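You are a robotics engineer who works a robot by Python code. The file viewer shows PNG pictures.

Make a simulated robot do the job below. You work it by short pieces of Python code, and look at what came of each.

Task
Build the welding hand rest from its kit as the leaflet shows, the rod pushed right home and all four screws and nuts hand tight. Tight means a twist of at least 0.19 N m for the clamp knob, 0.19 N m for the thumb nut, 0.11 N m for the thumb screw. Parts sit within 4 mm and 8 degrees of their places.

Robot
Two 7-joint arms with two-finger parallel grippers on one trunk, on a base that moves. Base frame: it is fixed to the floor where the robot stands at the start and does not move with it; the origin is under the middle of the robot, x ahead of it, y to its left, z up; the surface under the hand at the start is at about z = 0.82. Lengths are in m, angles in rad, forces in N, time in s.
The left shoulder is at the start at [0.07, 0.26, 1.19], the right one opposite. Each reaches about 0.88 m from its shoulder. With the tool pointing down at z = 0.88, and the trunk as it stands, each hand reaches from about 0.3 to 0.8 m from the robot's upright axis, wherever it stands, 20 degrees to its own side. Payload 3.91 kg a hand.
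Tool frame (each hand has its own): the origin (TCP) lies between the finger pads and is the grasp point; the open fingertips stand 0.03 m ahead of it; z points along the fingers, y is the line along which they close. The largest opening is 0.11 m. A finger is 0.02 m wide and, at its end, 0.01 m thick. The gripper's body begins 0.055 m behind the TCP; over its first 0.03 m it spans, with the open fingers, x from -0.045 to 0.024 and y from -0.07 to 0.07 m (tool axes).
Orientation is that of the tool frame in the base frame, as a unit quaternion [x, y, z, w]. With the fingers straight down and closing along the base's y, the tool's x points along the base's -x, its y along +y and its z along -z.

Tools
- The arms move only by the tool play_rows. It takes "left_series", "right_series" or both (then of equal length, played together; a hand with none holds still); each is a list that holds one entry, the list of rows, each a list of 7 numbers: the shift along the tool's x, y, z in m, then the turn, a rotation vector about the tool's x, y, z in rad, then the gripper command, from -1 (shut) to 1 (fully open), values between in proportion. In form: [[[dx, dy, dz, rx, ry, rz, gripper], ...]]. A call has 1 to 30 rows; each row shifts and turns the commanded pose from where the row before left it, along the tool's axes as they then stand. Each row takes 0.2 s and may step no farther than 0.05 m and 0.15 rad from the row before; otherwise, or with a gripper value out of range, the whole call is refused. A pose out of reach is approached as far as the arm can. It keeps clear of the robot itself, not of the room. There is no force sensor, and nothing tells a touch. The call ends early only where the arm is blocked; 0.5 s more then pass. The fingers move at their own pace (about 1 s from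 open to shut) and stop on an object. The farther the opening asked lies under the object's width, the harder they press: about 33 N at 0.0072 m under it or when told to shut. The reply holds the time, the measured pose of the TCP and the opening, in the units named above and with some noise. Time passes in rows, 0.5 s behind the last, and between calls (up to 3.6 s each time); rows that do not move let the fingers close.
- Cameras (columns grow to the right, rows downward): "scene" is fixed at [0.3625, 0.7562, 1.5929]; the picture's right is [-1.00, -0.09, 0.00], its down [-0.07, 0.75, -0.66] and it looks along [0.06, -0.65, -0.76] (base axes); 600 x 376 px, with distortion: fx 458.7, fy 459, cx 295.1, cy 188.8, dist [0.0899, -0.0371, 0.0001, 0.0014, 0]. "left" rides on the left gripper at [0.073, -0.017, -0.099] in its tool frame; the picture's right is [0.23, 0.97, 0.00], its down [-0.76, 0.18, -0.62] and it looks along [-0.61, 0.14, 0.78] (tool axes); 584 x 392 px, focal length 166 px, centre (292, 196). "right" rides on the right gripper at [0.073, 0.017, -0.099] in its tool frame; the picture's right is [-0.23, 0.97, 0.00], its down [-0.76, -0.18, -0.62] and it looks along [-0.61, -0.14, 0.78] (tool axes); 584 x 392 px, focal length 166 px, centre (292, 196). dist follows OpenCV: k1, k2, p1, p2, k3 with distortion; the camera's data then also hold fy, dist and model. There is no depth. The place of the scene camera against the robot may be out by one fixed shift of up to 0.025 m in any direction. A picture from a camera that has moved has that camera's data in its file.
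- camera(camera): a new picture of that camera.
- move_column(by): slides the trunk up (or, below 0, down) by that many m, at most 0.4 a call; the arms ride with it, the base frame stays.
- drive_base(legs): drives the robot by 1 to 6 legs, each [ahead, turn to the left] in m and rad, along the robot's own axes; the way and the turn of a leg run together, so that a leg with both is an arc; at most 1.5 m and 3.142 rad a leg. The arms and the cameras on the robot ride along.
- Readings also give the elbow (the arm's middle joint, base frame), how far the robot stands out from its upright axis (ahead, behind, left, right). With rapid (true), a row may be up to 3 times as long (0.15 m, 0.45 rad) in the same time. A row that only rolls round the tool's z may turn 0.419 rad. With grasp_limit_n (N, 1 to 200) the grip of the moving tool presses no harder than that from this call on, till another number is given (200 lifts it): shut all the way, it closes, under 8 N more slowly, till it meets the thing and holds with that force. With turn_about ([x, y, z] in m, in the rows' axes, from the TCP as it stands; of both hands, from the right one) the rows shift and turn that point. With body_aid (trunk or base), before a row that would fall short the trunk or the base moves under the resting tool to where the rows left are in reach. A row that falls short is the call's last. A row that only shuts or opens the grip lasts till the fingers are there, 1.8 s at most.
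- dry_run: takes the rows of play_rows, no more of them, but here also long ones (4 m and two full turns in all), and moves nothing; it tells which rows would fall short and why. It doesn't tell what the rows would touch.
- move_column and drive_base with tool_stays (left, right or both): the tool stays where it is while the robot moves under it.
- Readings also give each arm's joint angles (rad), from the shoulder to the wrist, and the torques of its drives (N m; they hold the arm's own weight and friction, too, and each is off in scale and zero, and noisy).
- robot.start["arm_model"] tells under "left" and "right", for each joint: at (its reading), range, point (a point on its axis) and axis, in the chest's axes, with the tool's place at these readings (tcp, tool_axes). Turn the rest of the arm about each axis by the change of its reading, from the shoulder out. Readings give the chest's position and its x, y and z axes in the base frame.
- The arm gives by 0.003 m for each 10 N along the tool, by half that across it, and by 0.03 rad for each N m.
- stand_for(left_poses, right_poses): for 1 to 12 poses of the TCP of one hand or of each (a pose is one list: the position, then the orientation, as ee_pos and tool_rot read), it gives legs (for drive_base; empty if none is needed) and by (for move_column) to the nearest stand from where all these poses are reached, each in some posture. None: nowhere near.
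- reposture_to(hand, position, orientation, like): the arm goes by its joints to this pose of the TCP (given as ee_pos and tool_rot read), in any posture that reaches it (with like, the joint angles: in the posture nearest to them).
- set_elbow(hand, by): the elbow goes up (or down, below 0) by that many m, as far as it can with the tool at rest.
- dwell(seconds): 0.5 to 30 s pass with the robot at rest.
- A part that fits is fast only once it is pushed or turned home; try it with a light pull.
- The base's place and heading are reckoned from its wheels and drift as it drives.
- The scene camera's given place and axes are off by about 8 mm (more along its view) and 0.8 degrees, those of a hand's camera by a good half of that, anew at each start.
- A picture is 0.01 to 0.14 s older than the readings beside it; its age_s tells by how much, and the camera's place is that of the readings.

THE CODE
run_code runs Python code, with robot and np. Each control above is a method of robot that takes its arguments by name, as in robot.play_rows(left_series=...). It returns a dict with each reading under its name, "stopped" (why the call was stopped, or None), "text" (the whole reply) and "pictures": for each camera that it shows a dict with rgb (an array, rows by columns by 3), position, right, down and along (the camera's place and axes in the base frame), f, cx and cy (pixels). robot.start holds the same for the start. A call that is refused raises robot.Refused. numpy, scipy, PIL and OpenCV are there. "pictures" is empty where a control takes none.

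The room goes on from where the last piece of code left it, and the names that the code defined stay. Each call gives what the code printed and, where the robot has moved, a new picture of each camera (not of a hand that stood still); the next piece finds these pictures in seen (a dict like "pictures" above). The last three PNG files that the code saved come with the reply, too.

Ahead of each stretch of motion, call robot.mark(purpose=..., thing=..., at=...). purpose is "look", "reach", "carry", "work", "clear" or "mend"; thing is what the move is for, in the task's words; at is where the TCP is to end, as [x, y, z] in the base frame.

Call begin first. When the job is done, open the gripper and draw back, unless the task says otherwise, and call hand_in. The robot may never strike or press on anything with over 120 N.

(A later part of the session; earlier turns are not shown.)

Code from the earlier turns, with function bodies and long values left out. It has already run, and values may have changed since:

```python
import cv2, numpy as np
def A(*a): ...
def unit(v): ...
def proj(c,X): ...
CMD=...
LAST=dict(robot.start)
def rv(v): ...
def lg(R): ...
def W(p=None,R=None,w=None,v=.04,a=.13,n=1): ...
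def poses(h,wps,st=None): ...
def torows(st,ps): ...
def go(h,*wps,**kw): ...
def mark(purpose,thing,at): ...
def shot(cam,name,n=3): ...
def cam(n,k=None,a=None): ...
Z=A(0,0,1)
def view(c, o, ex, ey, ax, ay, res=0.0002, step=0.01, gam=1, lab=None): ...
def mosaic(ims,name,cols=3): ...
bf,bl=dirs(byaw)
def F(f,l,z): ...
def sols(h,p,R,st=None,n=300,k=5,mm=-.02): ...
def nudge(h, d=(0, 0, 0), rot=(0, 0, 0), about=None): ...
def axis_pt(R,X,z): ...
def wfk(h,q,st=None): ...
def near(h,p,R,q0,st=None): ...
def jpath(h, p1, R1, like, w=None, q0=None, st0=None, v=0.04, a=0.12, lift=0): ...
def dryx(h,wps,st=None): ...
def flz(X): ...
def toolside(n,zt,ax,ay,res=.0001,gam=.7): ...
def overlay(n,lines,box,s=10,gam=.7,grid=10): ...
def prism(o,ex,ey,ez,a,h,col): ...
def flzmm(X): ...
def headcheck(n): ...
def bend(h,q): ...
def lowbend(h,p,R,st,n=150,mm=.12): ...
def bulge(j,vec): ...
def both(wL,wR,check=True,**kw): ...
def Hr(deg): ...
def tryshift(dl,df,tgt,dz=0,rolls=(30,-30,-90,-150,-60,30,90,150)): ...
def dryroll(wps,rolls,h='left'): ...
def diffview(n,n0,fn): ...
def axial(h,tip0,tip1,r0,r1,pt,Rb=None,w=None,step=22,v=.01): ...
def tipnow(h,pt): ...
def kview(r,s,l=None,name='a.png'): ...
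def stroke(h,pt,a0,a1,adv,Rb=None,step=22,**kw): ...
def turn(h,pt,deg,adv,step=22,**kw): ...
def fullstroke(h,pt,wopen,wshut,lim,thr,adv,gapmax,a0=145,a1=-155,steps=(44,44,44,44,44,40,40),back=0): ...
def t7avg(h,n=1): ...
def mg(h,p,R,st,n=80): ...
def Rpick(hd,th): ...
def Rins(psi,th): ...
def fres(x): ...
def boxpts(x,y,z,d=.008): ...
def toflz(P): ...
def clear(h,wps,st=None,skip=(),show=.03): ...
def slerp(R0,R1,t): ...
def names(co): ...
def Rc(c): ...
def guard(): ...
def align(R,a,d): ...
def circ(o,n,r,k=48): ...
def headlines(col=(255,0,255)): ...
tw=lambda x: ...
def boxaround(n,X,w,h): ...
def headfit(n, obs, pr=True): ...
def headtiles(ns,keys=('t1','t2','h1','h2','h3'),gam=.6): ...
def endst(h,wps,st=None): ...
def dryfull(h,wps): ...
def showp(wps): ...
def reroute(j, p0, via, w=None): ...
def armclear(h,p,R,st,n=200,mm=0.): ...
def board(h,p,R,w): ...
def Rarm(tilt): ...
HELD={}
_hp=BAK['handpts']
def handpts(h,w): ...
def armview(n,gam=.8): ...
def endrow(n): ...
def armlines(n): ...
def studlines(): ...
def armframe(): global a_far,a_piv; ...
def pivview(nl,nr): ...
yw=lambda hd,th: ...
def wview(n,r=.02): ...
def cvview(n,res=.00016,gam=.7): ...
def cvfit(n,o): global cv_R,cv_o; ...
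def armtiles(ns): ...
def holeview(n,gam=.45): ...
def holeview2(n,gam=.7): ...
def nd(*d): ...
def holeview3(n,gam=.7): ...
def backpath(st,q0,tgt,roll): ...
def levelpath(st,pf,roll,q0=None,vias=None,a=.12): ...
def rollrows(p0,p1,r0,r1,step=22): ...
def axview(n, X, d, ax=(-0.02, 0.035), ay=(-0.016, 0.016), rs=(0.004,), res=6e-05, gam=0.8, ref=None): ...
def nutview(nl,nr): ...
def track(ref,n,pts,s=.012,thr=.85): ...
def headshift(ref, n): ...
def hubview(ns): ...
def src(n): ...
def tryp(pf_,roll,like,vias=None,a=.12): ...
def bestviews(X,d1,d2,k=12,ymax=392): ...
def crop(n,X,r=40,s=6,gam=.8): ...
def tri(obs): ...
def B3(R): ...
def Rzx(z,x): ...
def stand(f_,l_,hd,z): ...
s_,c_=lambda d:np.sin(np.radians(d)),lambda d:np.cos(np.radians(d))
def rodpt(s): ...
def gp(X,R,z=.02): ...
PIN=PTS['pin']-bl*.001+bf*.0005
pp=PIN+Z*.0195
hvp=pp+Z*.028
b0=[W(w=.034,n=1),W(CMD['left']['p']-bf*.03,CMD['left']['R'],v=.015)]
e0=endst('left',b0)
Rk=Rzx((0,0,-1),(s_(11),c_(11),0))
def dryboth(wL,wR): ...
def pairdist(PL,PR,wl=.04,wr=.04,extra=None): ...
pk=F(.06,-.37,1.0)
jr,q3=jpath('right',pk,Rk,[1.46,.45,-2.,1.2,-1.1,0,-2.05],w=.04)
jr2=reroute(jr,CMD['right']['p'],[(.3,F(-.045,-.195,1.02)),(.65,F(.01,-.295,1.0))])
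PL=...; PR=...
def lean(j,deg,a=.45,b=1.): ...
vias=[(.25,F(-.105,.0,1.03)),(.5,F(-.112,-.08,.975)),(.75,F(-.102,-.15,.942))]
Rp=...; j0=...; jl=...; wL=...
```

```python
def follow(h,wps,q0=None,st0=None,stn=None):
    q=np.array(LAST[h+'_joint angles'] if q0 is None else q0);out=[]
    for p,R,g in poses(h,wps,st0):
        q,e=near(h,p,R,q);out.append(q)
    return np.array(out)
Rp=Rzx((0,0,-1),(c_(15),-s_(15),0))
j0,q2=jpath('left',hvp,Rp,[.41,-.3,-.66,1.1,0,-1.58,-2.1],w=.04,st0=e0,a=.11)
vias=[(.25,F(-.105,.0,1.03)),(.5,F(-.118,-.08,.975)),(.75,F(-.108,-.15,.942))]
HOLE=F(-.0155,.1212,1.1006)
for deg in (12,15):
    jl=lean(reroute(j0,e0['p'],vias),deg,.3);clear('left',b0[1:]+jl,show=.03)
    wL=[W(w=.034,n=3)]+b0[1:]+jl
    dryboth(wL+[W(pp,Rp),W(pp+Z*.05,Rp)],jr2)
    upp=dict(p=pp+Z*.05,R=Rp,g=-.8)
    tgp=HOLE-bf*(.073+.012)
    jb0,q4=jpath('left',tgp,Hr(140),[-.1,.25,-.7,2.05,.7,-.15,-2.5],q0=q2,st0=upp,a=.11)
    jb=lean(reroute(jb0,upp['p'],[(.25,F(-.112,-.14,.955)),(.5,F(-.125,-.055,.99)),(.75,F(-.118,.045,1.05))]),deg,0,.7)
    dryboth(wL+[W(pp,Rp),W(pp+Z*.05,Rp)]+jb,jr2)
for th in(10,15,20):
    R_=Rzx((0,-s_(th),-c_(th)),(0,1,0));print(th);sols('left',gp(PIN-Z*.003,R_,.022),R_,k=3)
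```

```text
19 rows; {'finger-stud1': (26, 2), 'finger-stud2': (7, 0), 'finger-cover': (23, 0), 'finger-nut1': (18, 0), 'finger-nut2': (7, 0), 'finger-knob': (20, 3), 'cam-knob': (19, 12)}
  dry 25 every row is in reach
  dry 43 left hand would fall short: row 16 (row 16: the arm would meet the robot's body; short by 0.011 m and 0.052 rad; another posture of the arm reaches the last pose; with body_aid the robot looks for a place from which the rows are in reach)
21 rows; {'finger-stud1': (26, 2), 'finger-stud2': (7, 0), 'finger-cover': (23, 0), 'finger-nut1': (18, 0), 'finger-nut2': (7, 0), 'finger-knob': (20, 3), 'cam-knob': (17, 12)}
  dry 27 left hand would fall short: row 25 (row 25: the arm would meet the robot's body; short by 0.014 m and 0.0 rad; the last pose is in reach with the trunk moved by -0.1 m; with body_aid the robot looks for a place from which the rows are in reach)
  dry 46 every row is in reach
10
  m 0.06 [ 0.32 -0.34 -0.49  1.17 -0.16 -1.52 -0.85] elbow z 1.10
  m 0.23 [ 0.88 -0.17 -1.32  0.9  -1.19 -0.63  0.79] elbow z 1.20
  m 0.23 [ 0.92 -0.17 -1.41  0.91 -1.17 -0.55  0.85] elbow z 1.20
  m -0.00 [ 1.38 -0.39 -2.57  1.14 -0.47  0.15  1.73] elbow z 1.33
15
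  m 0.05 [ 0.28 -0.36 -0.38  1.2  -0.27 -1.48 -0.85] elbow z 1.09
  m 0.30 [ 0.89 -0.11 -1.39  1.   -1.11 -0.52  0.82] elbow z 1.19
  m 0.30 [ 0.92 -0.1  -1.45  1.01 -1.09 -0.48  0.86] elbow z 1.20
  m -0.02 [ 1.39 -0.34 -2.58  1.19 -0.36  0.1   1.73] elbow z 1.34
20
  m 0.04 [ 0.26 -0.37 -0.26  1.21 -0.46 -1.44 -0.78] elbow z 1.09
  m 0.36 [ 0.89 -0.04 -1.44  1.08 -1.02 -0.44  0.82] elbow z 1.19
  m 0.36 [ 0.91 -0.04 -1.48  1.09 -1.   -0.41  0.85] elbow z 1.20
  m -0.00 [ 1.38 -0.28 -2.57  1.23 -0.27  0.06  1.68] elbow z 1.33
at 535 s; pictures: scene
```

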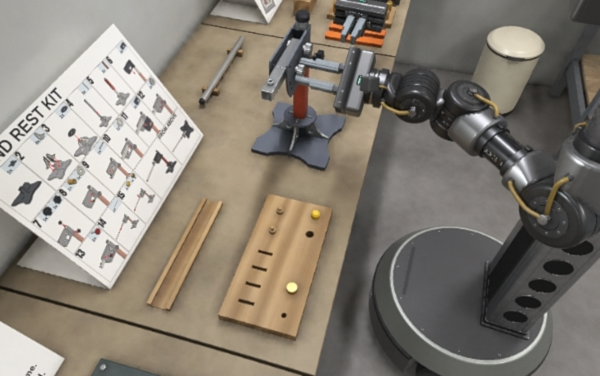

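```python
th=15;Rp=Rzx((0,-s_(th),-c_(th)),(0,1,0));dpin=A(s_(th),0,c_(th));hm=A(0,0,.024)
pp=PIN-Z*.0055-Rp@hm;hvp=pp+Z*.026
Rpi=Rzx((c_(th),-s_(th),0),(0,1,0));print(B3(Rp),B3(Rpi),np.array([bf,bl,Z])@Rpi@dpin)
ptip=hm+dpin*.049;tgp=HOLE-bf*.014-Rpi@ptip;print(flzmm(tgp));sols('left',tgp,Rpi)
for like in([.4,-.3,-.66,1.15,-.1,-1.5,-.8],[.75,-.17,-1.1,1.05,-1.,-.8,.4]):
    j0,q2=jpath('left',hvp,Rp,like,w=.04,st0=e0,a=.13);print(np.round(q2,2))
    jl=reroute(j0,e0['p'],[(.25,F(-.105,.0,1.035)),(.5,F(-.115,-.08,.985)),(.75,F(-.102,-.15,.945))]);clear('left',b0[1:]+jl,show=.04)
    wL=[W(w=.034,n=3)]+b0[1:]+jl
    dryboth(wL+[W(pp,Rp),W(pp+Z*.05,Rp)],jr2)
    upp=dict(p=pp+Z*.05,R=Rp,g=-.8)
    jb0,q4=jpath('left',tgp,Rpi,[-.1,.35,-.7,2.05,.7,-.15,-1.6],q0=q2,st0=upp,a=.13)
    jb=reroute(jb0,upp['p'],[(.25,F(-.10,-.13,.965)),(.5,F(-.12,-.05,1.0)),(.75,F(-.118,.05,1.055))])
    dryboth(wL+[W(pp,Rp),W(pp+Z*.05,Rp)]+jb,jr2)
```

```text
[[0.0, 0.97, -0.26], [1.0, 0.0, -0.0], [-0.0, -0.26, -0.97]] [[0.26, 0.97, 0.0], [0.0, 0.0, 1.0], [0.97, -0.26, 0.0]] [ 1. -0.  0.]
[-101.7  127.4 1100.6]
  m 0.13 [-0.28  0.51 -0.52  2.19  0.39 -0.2  -1.37] elbow z 1.09
  m 0.13 [-0.03  0.72 -1.01  2.18  0.83 -0.22 -1.32] elbow z 1.12
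  m 0.14 [ 0.25  0.8  -1.45  2.17  1.15 -0.25 -1.29] elbow z 1.15
  m 0.14 [ 0.38  0.8  -1.65  2.17  1.29 -0.26 -1.28] elbow z 1.16
  m 0.14 [ 0.4   0.8  -1.68  2.17  1.31 -0.27 -1.28] elbow z 1.16
  m -0.01 [ 0.56  0.77 -1.92  2.16  1.47 -0.28 -1.27] elbow z 1.17
[ 0.26 -0.37 -0.38  1.29 -0.2  -1.57 -0.92]
18 rows; {'finger-stud1': (27, 2), 'finger-stud2': (7, 0), 'finger-arm': (31, 0), 'finger-cover': (23, 0), 'finger-nut1': (18, 0), 'finger-nut2': (7, 0), 'finger-knob': (21, 3), 'finger-block': (31, 17)}
  dry 24 left hand would fall short: row 18 (row 18: the arm would meet the robot's body; short by 0.013 m and 0.122 rad; the last pose is in reach with the trunk moved by -0.05 m; with body_aid the robot looks for a place from which the rows are in reach)
  dry 37 left hand would fall short: row 15, 28, 29, 30 (row 15: the arm would meet the robot's body; short by 0.013 m and 0.122 rad; another posture of the arm reaches the last pose; with body_aid the robot looks for a place from which the rows are in reach)
[ 0.73 -0.14 -0.95  1.03 -1.3  -0.88  0.64]
24 rows; {'finger-stud1': (28, 0), 'finger-stud2': (7, 0), 'finger-arm': (31, 0), 'finger-cover': (23, 0), 'finger-nut1': (18, 0), 'finger-nut2': (7, 0), 'finger-knob': (25, 3), 'body-knob': (29, 16), 'finger-block': (31, 23), 'cam-knob': (39, 21)}
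  dry 30 every row is in reach
  dry 46 every row is in reach
at 535 s; pictures: scene
```

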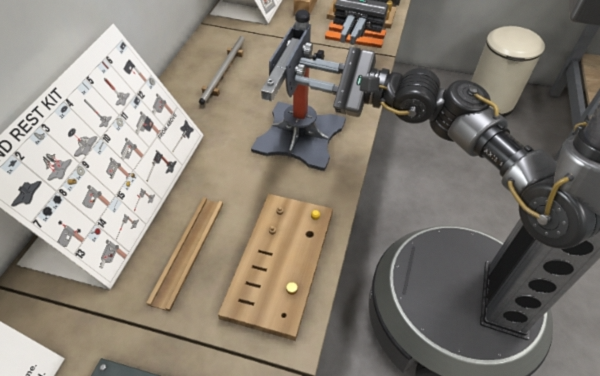

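```python
PL=poses('left',jl,e0);PR=poses('right',jr2);PR+=[PR[-1]]*(len(PL)-len(PR));pd=pairdist(PL,PR);print(pd);assert min(pd)>50
mark('clear','second thumb nut',e0['p'])
go('left',W(w=.034,n=1));go('left',b0[1])
mark('reach','red pin',hvp)
if dryboth(jl,jr2):
    both(jl,jr2,check=False)
    shot('left','L160');c=cam('L160')
    print(np.round(np.array([bf,bl,Z])@(c['p']-CMD['left']['p'])*1e3,1),np.round(np.degrees(lg(CMD['left']['R'].T@c['R'])),2))
    im=view(c,PIN,-bl,bf,(-.03,.03),(-.03,.03),.0001,.005,.7,'L160');cv2.circle(im,(300,300),100,(255,0,255),1)
    im2=view(c,PIN,bf,Z,(-.03,.03),(-.04,.02),.0001,.005,.7,'L160')
    mosaic([im,im2],'a.png')
```

```text
[115, 133, 152, 157, 163, 172, 182, 192, 200, 207, 214, 216, 214, 211, 203, 185, 172, 160, 153, 142, 130, 119]
left t=536.2 p [0.3745 0.0567 1.0713] dp mm [ 2.1 -1.6  0.4] dR deg [ 0.29 -0.18  0.08] gap 0.0341 q [-0.12  0.24 -0.71  1.96  0.74 -0.18 -2.53] tq [6.82, 0.57, 0.29, 6.43, 0.47, 0.88, -0.15] ch 1.4241
left t=537.3 p [0.3466 0.0636 1.0724] dp mm [ 3.3 -1.9  1.5] dR deg [ 0.29 -0.18  0.08] gap 0.0341 q [-0.19  0.25 -0.73  2.03  0.76 -0.15 -2.56] tq [4.89, -0.25, -0.34, 4.89, 0.35, 1.0, -0.17] ch 1.4241
  dry 22 every row is in reach
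left t=542.3 p [ 0.2825 -0.192   0.9206] dp mm [ 1.8 -0.2  0.6] dR deg [ 0.41 -0.1  -0.02] gap 0.0401 q [ 0.68 -0.17 -0.83  1.01 -1.31 -0.98  0.55] tq [17.04, -7.0, 1.78, 5.12, 0.72, 0.06, -0.15] ch 1.4239
right t=542.3 p [ 0.3764 -0.4125  1.002 ] dp mm [1.9 0.6 2. ] dR deg [-0.06  0.1   0.48] gap 0.0395 q [ 1.54  0.4  -2.22  1.21 -0.94  0.2  -2.07] tq [24.68, 0.19, 5.2, -2.86, -0.3, -0.11, -0.1] ch 1.4239
[2.7 0.8 0.6] [-0.01  0.42 -0.05]
at 542 s; pictures: scene, right, left, a.png
```

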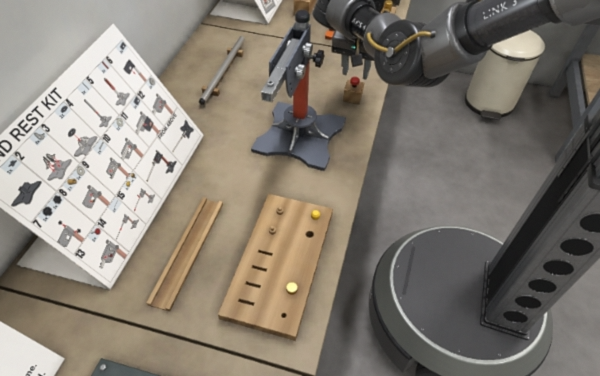

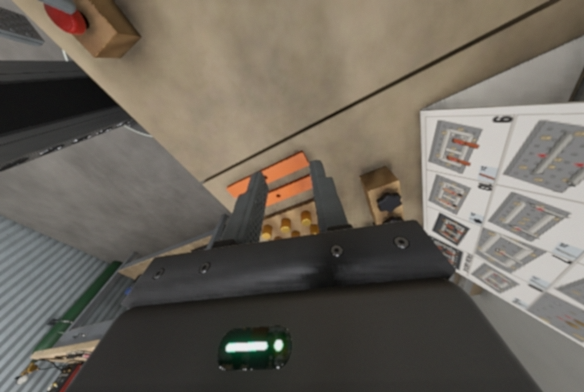

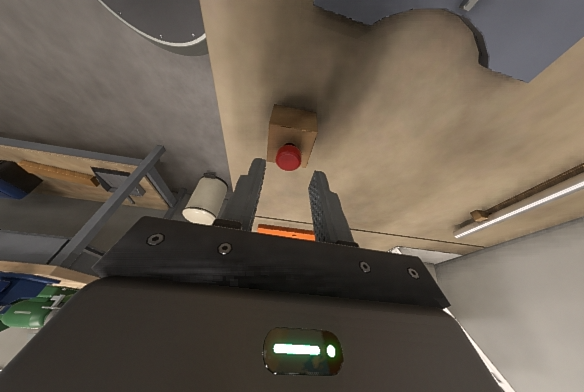

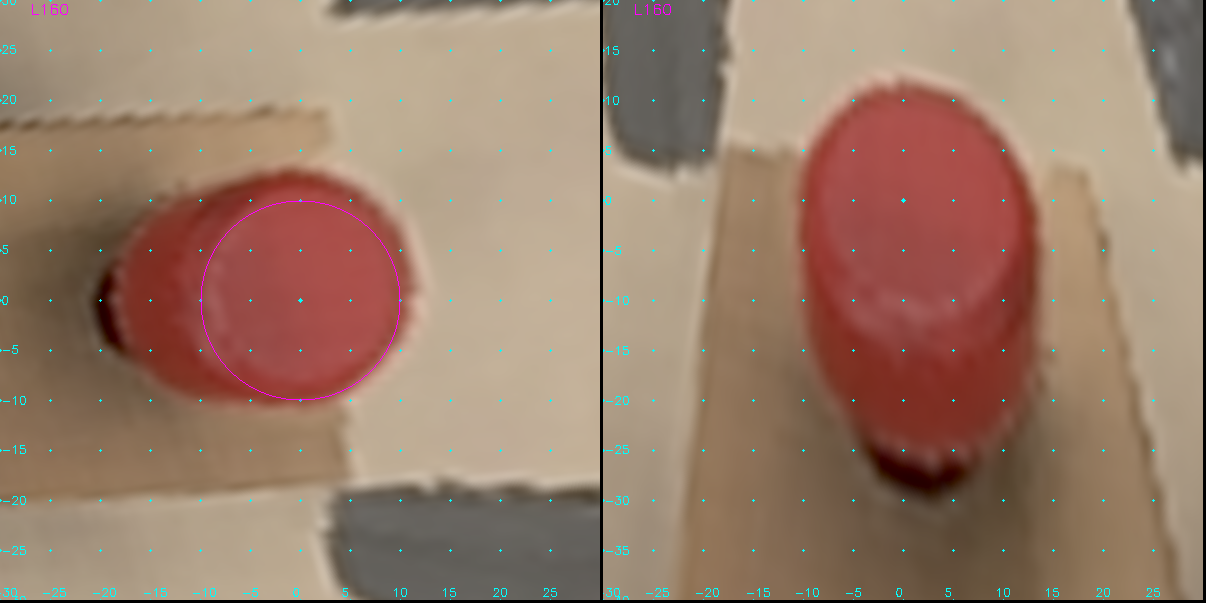

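```python
p1=pp-bf*.001-bl*.0015-Z*.0003
mark('reach','red pin',p1)
go('left',W(p1,Rp,w=.036,v=.013))
shot('left','L161');shot('scene','S52');c=cam('L161')
print(np.round(np.array([bf,bl,Z])@(c['p']-CMD['left']['p'])*1e3,1),np.round(np.degrees(lg(CMD['left']['R'].T@c['R'])),2))
def pinlines(c,hm,dpin,L=.054,rs=.003):
    d=c['R']@dpin;t=c['p']+c['R']@hm-d*.0055
    Ls=[(circ(t,d,.0095),(255,0,255)),(circ(t+d*.002,d,.012),(0,255,0)),(circ(t+d*.011,d,.012),(0,255,0)),(circ(t+d*.019,d,.007),(0,255,255)),(circ(t+d*L,d,rs),(255,255,0))]
    return Ls
def tooltile(n,lines,pt,r=26,s=14):
    c=cam(n);u,v_=np.round(proj(c,np.array([c['p']+c['R']@pt]))[0]).astype(int)
    return overlay(c,lines,(u-r,v_-r,u+r,v_+r),s,.7,None)
mosaic([tooltile('L161',pinlines(c,hm,dpin)[:4],hm),crop('S52',PIN,26,14)],'a.png')
```

```text
left t=543.3 p [ 0.2821 -0.1927  0.8917] dp mm [ 2.7  0.3 -2. ] dR deg [ 0.42 -0.09  0.07] gap 0.0359 q [ 0.67 -0.16 -0.88  0.94 -1.17 -0.93  0.44] tq [16.5, -7.18, 1.75, 4.51, 0.7, -0.02, -0.12] ch 1.4239
[ 3.5  0.7 -1.3] [ 0.01  0.42 -0.02]
at 543 s; pictures: scene, left, a.png
```

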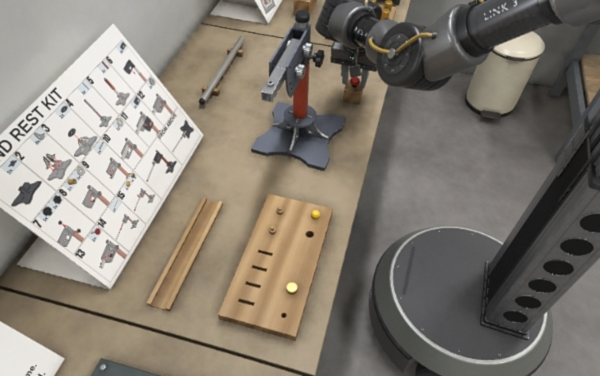

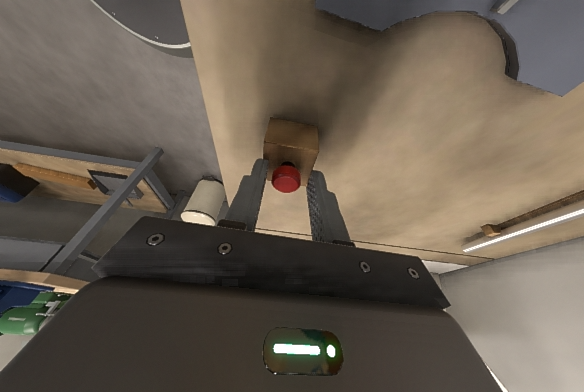

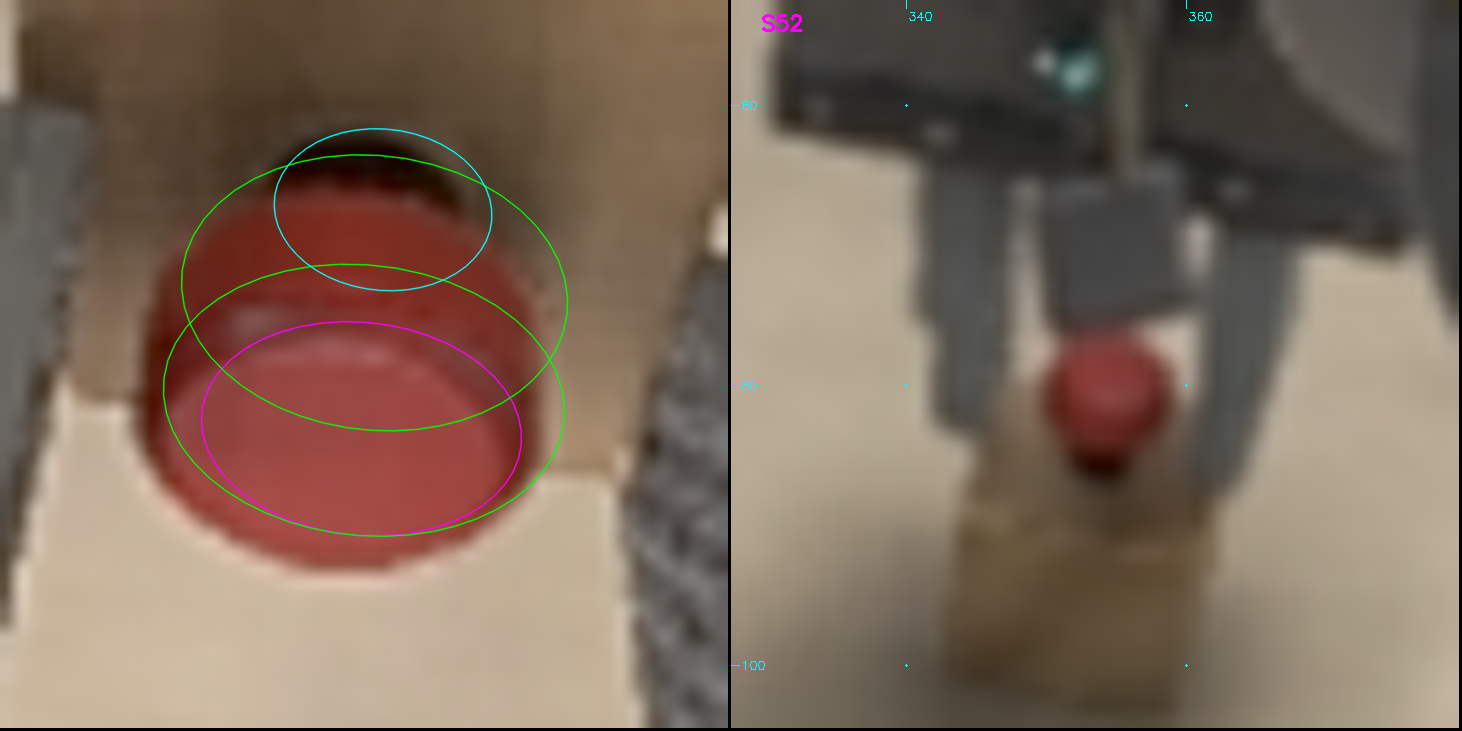

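```python
p2=p1-bf*.0011-bl*.0008+Z*.0008
go('left',W(p2,Rp,v=.002),W(w=.01,n=1),grasp_limit_n=20)
shot('left','L162');c=cam('L162');r0=dict(LAST)
t1=tooltile('L162',pinlines(c,hm,dpin)[:4],hm)
assert .02<LAST['left_finger_gap']<.026
lift=[W(p2+Z*.012,Rp,v=.004),W(p2+Z*.046,Rp,v=.009)]
if dryfull('left',lift):
    mark('carry','red pin',p2+Z*.046)
    go('left',*lift)
    shot('left','L163');shot('scene','S53');shot('right','R114');c=cam('L163')
    print(np.round(np.array([bf,bl,Z])@(c['p']-CMD['left']['p'])*1e3,1),np.round(np.degrees(lg(CMD['left']['R'].T@c['R'])),2))
    mosaic([t1,tooltile('L163',pinlines(c,hm,dpin),hm+dpin*.02,34,11),crop('S53',PIN+Z*.01,26,14),crop('R114',PIN+Z*.01,40,9)],'a.png',2)
```

```text
left t=544.4 p [ 0.2805 -0.1944  0.8931] dp mm [ 2.4 -0.9 -1.4] dR deg [ 0.42 -0.09  0.07] gap 0.0222 q [ 0.67 -0.16 -0.88  0.95 -1.17 -0.94  0.44] tq [16.95, -7.76, 2.54, 4.21, 0.57, 0.16, -0.16] ch 1.4239
  dry 7 every row is in reach
left t=546.2 p [ 0.2798 -0.1954  0.9402] dp mm [ 1.7 -1.9 -0.3] dR deg [ 0.42 -0.09  0.07] gap 0.0222 q [ 0.7  -0.18 -0.8   1.05 -1.42 -1.01  0.65] tq [18.32, -7.35, 2.27, 4.52, 0.62, -0.11, -0.11] ch 1.4239
[ 2.5 -1.1 -0.1] [-0.05  0.42 -0.06]
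at 546 s; pictures: scene, left, a.png
```

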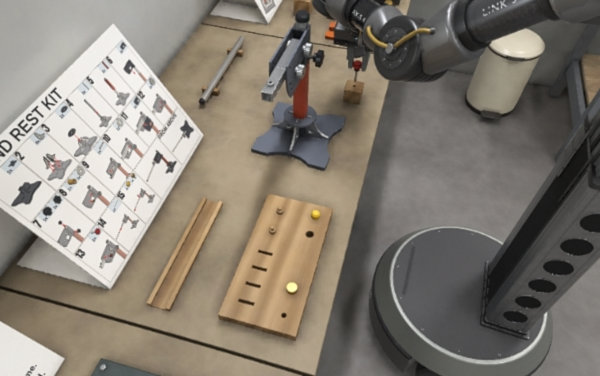

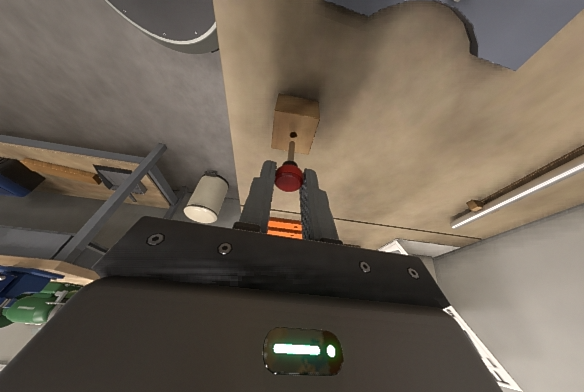

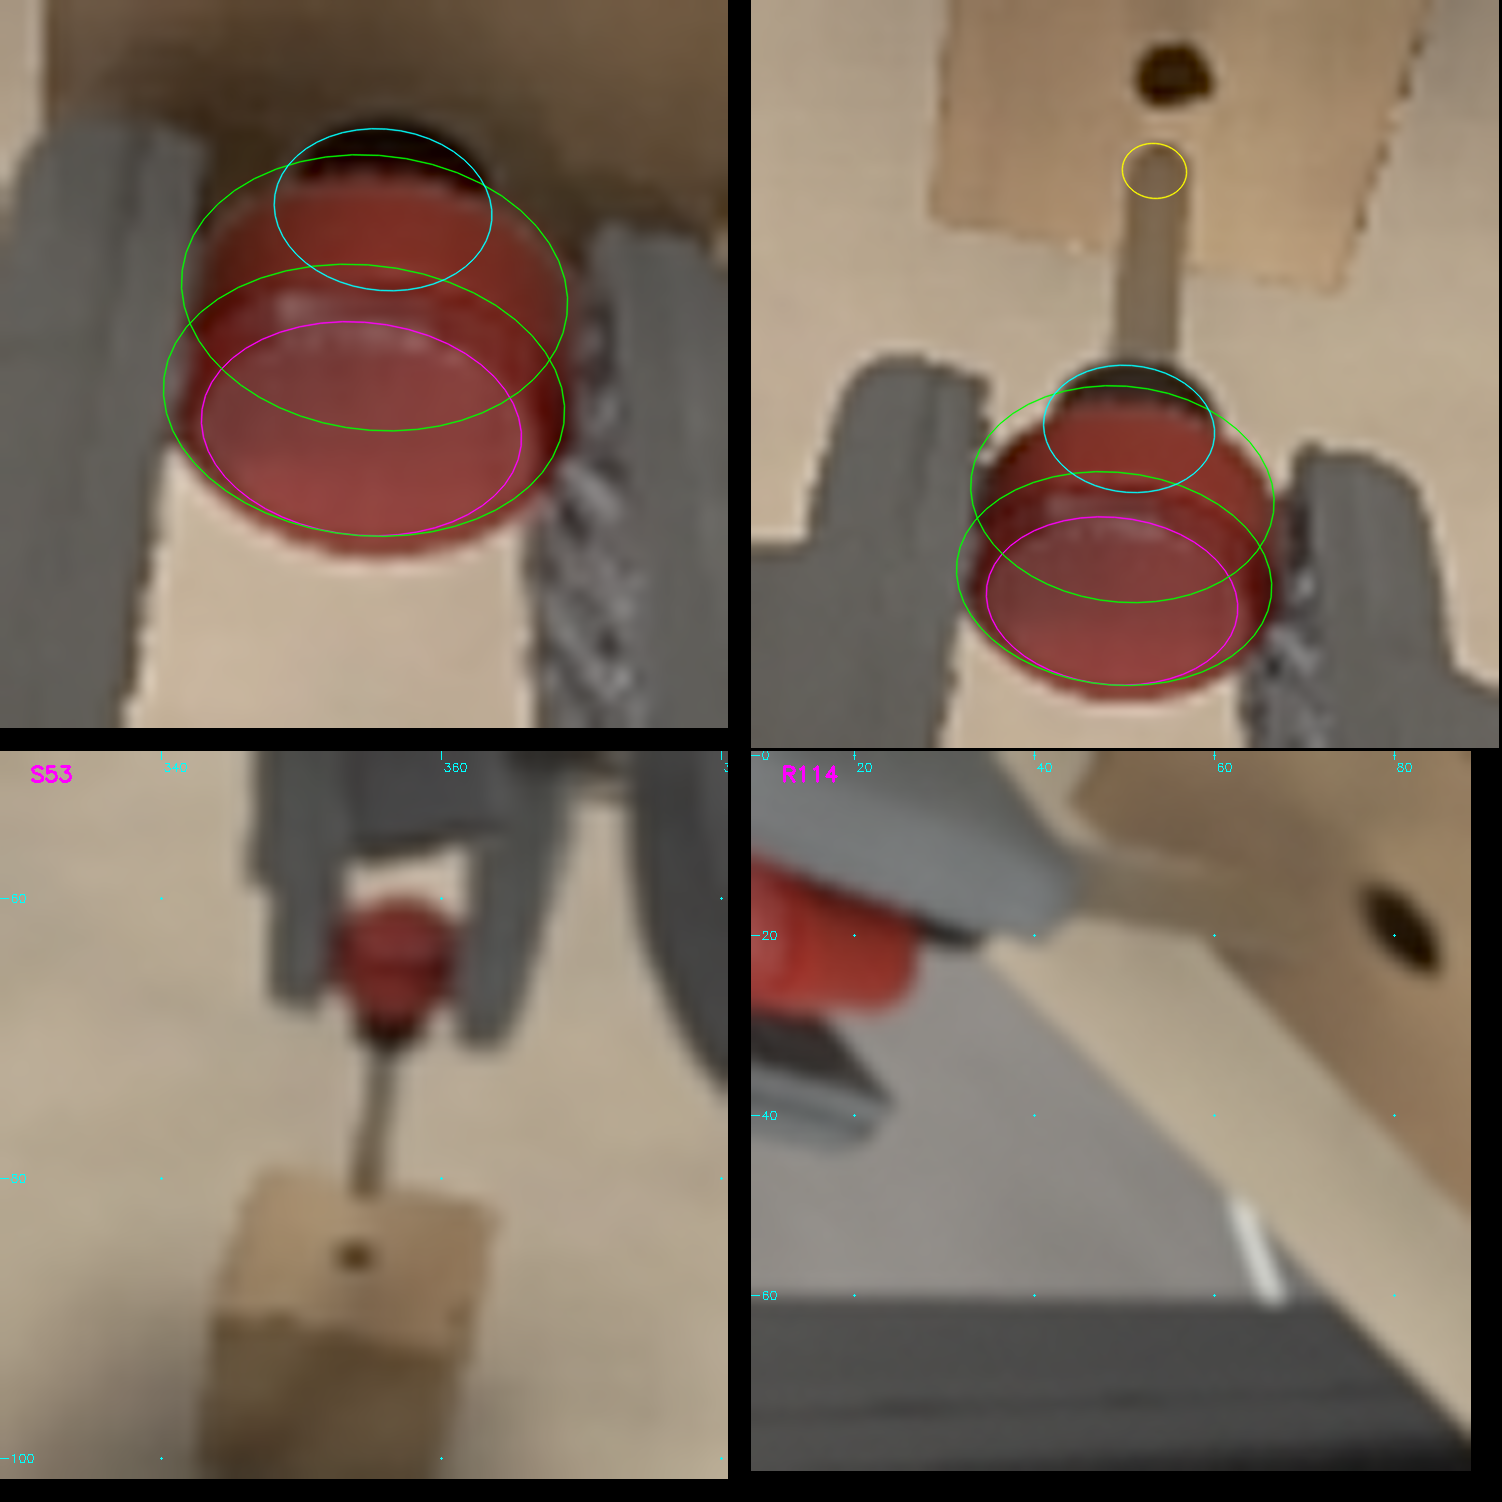

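```python
c=cam('L163');d=c['R']@dpin;t=c['p']+c['R']@hm-d*.0055
ims=[axview(n,t,d,(-.012,.085),(-.016,.016),(.003,.012),.00006,1.1,ref=bf if n!='R114' else bl) for n in('L163','R114','S53')]
mosaic(ims,'a.png',1)
for n in('L163','R114','S53'):
    r_=unit(t+d*.05-cam(n)['position']);print(n,np.round(np.array([bf,bl,Z])@r_,2),np.degrees(np.arccos(r_@d)))
print(flzmm(cam('L163')['p'])-flzmm(cam('L162')['p']),flzmm(t))
X,e=tri([('L163',tuple(proj(c,np.array([c['p']+c['R']@(hm+dpin*.02)]))[0].round()-34+A((1173-751)/11-.5,75/11-.5))),('R114',(80.8,19.0)),('S53',(353.8,85.6))]);print(flzmm(X),e)
```

```text
L163 [ 0.09 -0.58 -0.81] 36.33715571556467
R114 [-0.58  0.36 -0.73] 43.103433784982926
S53 [ 0.14 -0.79 -0.6 ] 53.77081366841848
[-0.7 -1.4 47.3] [ -83.7 -187.2  922.6]
[ -84.  -183.2  857.2] [1.0, 0.4, 1.1]
at 546 s; pictures: a.png
```

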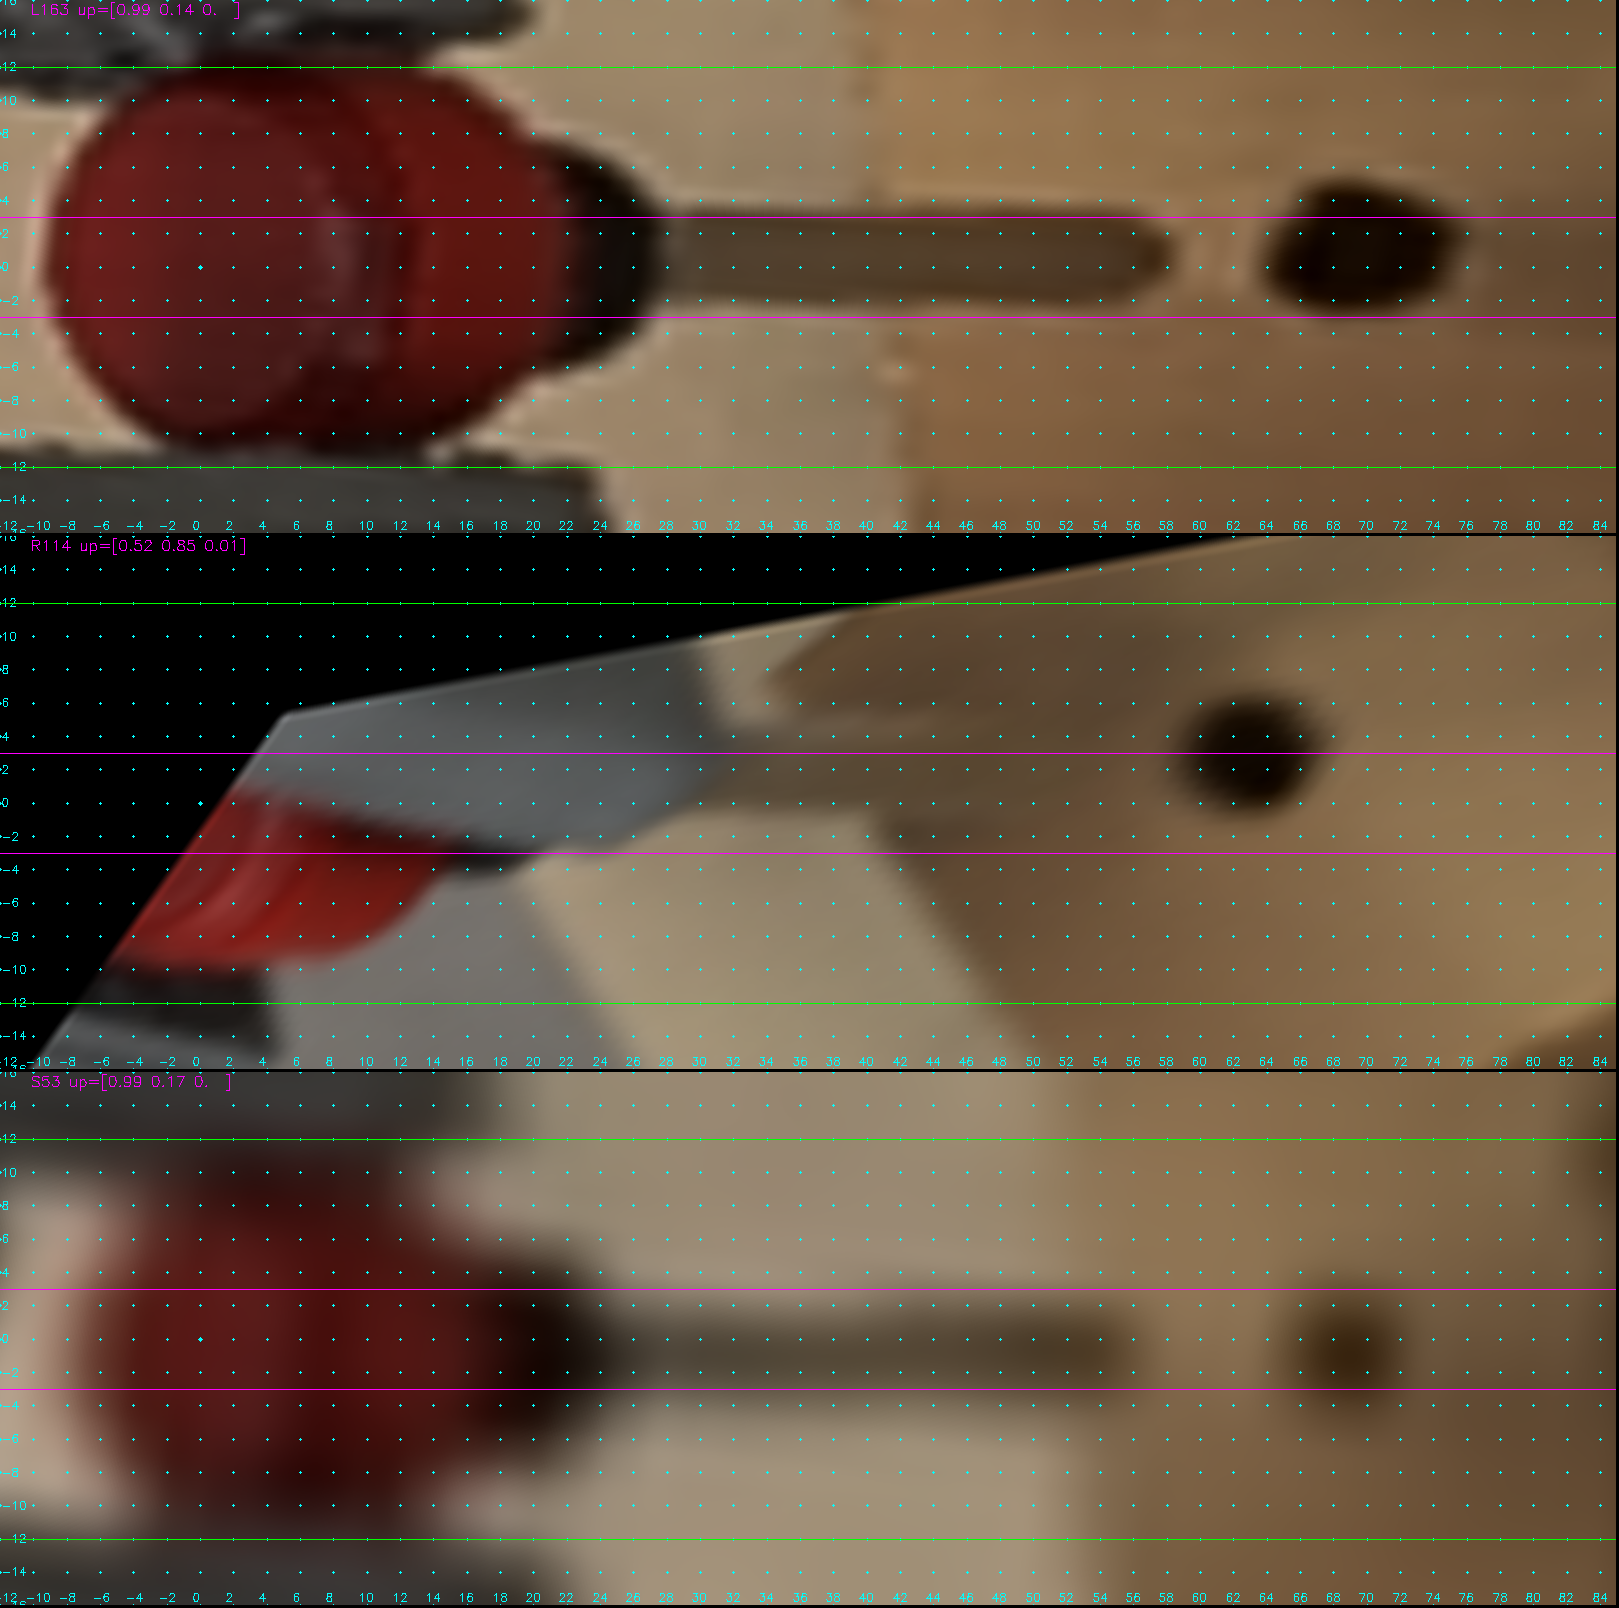

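```python
ptip=hm+dpin*.049+A(0,.0006,0);tgp=HOLE-bf*.014-Rpi@ptip
HELD['left']=(.024,np.array([hm+dpin*s for s in np.linspace(0,.049,12)]+circ(hm+dpin*.005,dpin,.012,12)))
jb0,q4=jpath('left',tgp,Rpi,[-.1,.35,-.7,2.05,.7,-.15,-1.6],a=.13)
jb=reroute(jb0,CMD['left']['p'],[(.25,F(-.10,-.135,.97)),(.5,F(-.125,-.05,1.005)),(.75,F(-.125,.055,1.06))]);showp(jb)
clear('left',jb,show=.04)
ok=dryfull('left',jb)
```

```text
[ -89 -172  948] [ -92 -160  956] [ -97 -146  964] [-101 -131  972] [-107 -111  981] [-115  -88  990] [-122  -62 1000] [-127  -37 1011] [-129   -8 1026] [-128   22 1042] [-126   49 1057] [-122   72 1069] [-117   92 1080] [-110  111 1091] [-102  127 1100]
15 rows; {'held-block': (20, 0), 'body-knob': (17, 3), 'held-knob': (18, 10), 'held-stud1': (37, 12), 'held-cover': (12, 14), 'held-nut1': (27, 12), 'held-nut2': (6, 13), 'held-stud2': (15, 13), 'held-arm': (20, 14)}
  dry 15 every row is in reach
at 546 s; pictures: scene
```

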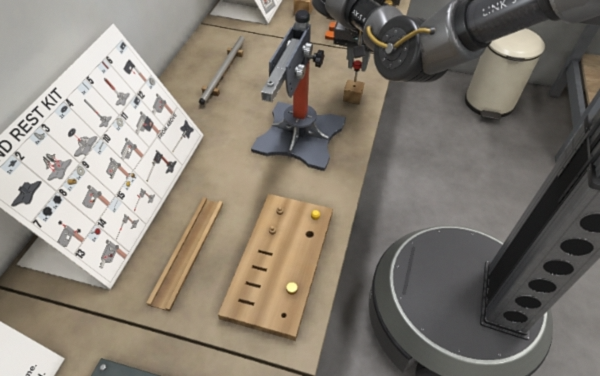

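```python
tgp=HOLE-bf*.016-Rpi@ptip
jb0,q4=jpath('left',tgp,Rpi,[-.1,.35,-.7,2.05,.7,-.15,-1.6],a=.12)
for vias in([(.25,F(-.112,-.14,.975)),(.5,F(-.135,-.05,1.01)),(.75,F(-.135,.065,1.07)),(.9,F(-.12,.118,1.097))],[(.25,F(-.108,-.145,.97)),(.5,F(-.13,-.05,1.005)),(.75,F(-.13,.07,1.065)),(.9,F(-.118,.12,1.097))]):
    jb=reroute(jb0,CMD['left']['p'],vias);showp(jb)
    clear('left',jb,show=.04)
    if dryfull('left',jb):break
```

```text
[ -93 -174  949] [-100 -165  958] [-107 -154  966] [-112 -140  975] [-117 -122  983] [-122 -100  991] [-129  -75 1000] [-135  -50 1010] [-139  -23 1023] [-140    8 1039] [-138   38 1056] [-135   65 1070] [-131   91 1084] [-124  113 1095] [-114  122 1099] [-104  127 1100]
16 rows; {'held-block': (21, 0), 'body-knob': (29, 3), 'held-knob': (32, 10), 'held-stud2': (24, 13), 'held-nut1': (35, 12), 'held-nut2': (19, 14), 'held-cover': (14, 15), 'held-arm': (22, 15)}
  dry 16 every row is in reach
at 546 s; pictures: scene
```

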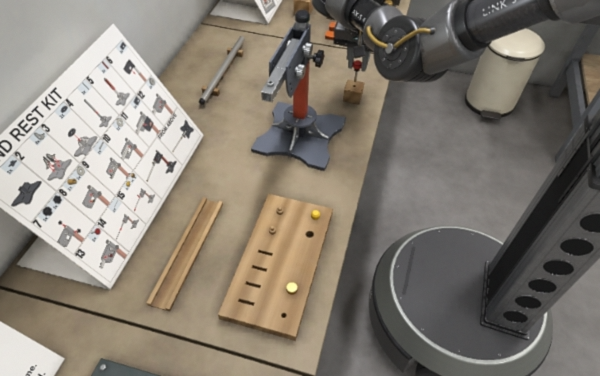

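```python
mark('carry','red pin',tgp)
go('left',*jb)
shot('left','L164');shot('scene','S54');shot('right','R115')
def pinview(nl,ns=None):
    c=cam(nl);X=c['p']+c['R']@ptip;d=c['R']@dpin;print(nl,'tip',flzmm(X),'dir',np.round(np.array([bf,bl,Z])@d,4))
    ims=[axview(nl,X,bf,(-.02,.04),(-.014,.014),(.003,),.00006,.6)]
    im=view(c,F(-.0155,.1212,1.1006),-bl,Z,(-.02,.03),(-.014,.014),.00006,.002,.5,nl+' plate');ims.append(im)
    if ns: ims.append(axview(ns,X,bf,(-.03,.03),(-.014,.014),(.003,),.00006,.6))
    return ims
mosaic(pinview('L164','S54'),'a.png',2)
```

```text
left t=550.0 p [0.3365 0.1083 1.1014] dp mm [ 1.5 -0.8  1.4] dR deg [0.36 0.03 0.11] gap 0.0222 q [-0.3   0.48 -0.48  2.2   0.34 -0.21 -1.38] tq [3.14, 4.12, 1.21, 6.71, 0.78, 0.8, -0.18] ch 1.4254
L164 tip [ -29.5  121.  1102.8] dir [ 1.      0.0013 -0.0018]
at 550 s; pictures: scene, left
```

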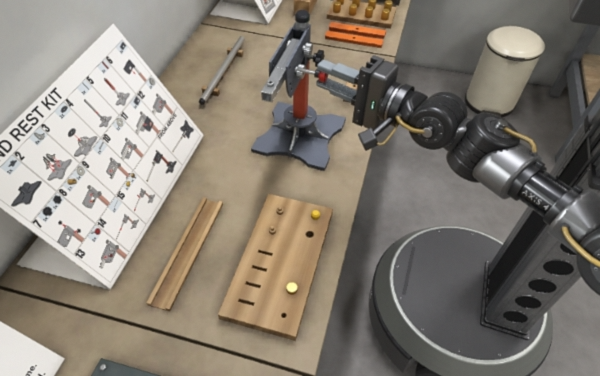

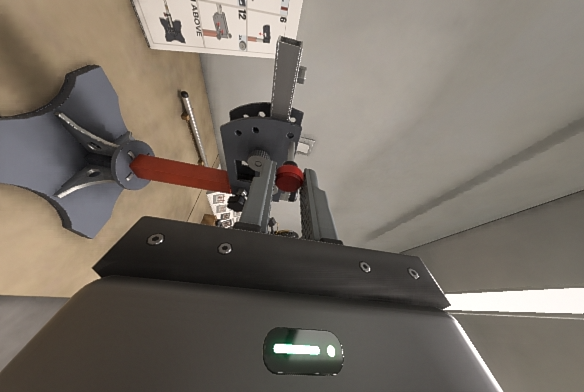

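View /workdir/runs/start0/a.png

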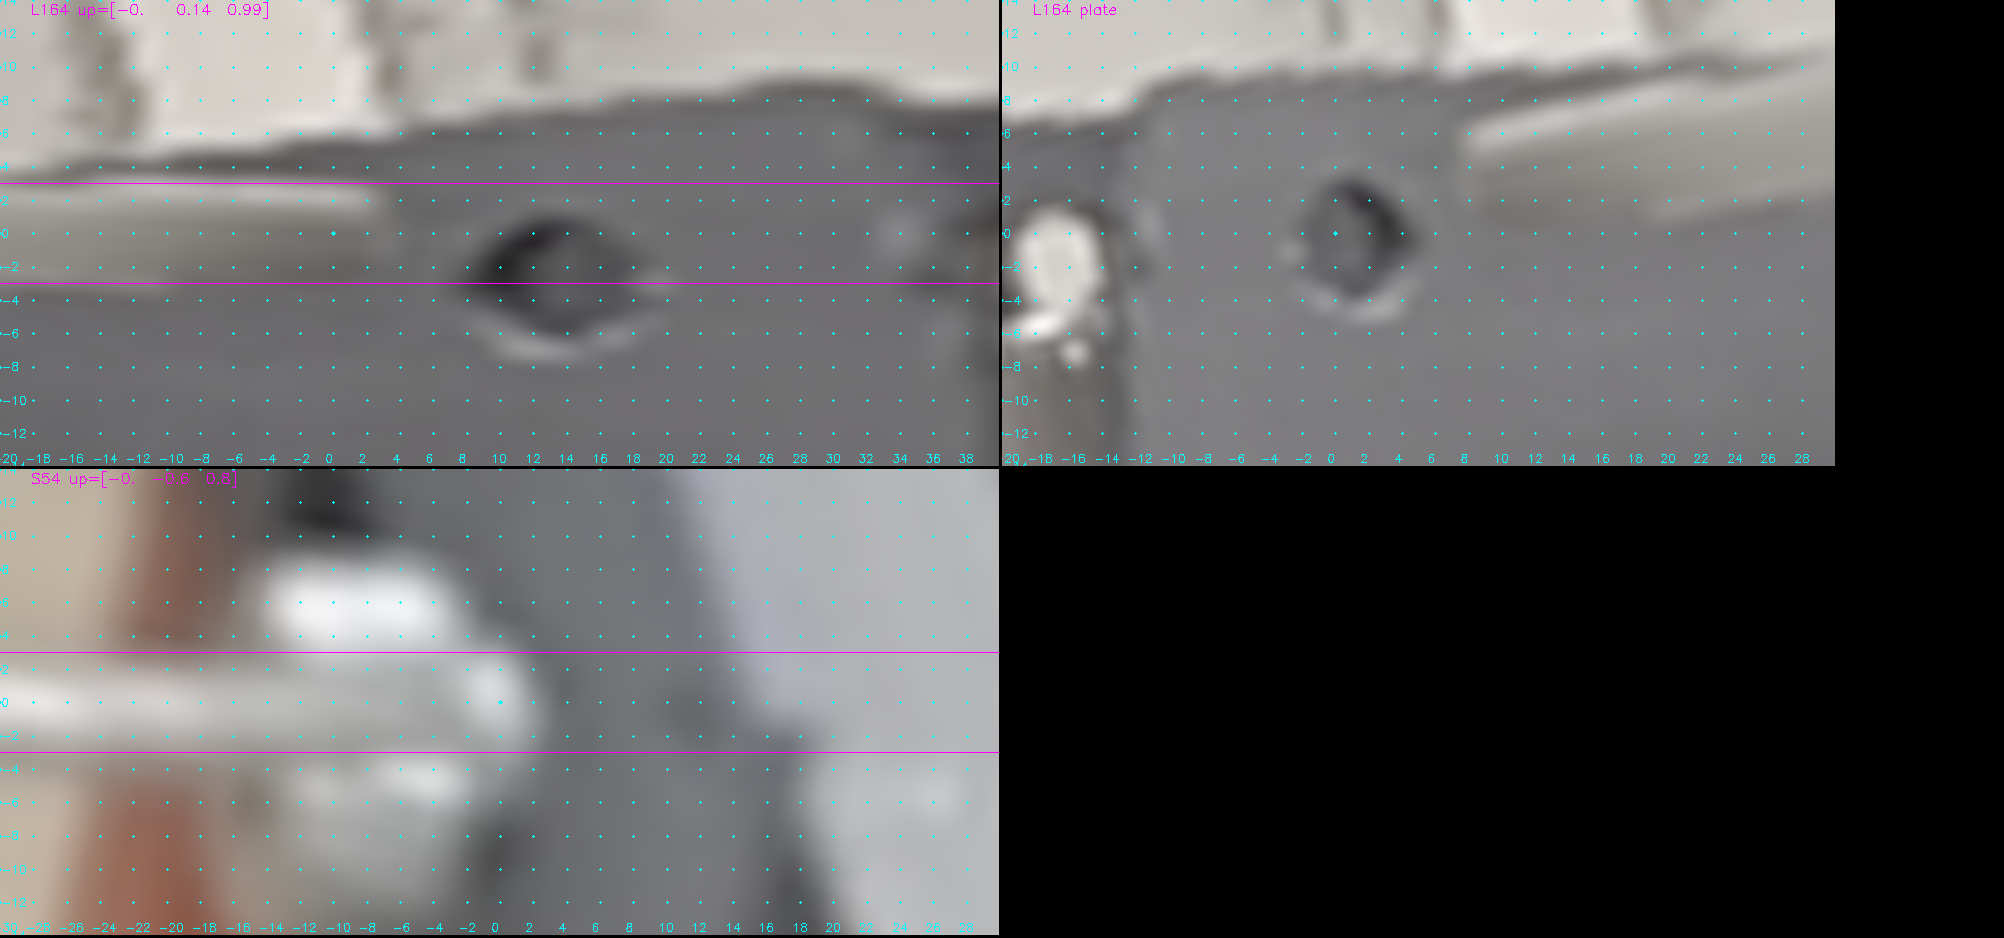

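```python
go('left',W(*nudge('left',(10.5,-.7,-2.5)),v=.004))
shot('left','L165');shot('scene','S55')
mosaic(pinview('L165','S55'),'b.png',2)
```

```text
left t=550.9 p [0.3481 0.1042 1.0972] dp mm [ 3.1 -1.7 -0.3] dR deg [ 0.39  0.14 -0.  ] gap 0.0222 q [-0.27  0.47 -0.48  2.17  0.33 -0.21 -1.36] tq [4.51, 4.85, 1.68, 6.12, 0.84, 0.98, -0.16] ch 1.4253
L165 tip [ -18.   120.  1097.8] dir [ 1.     -0.0005 -0.0038]
at 551 s; pictures: scene, left
```

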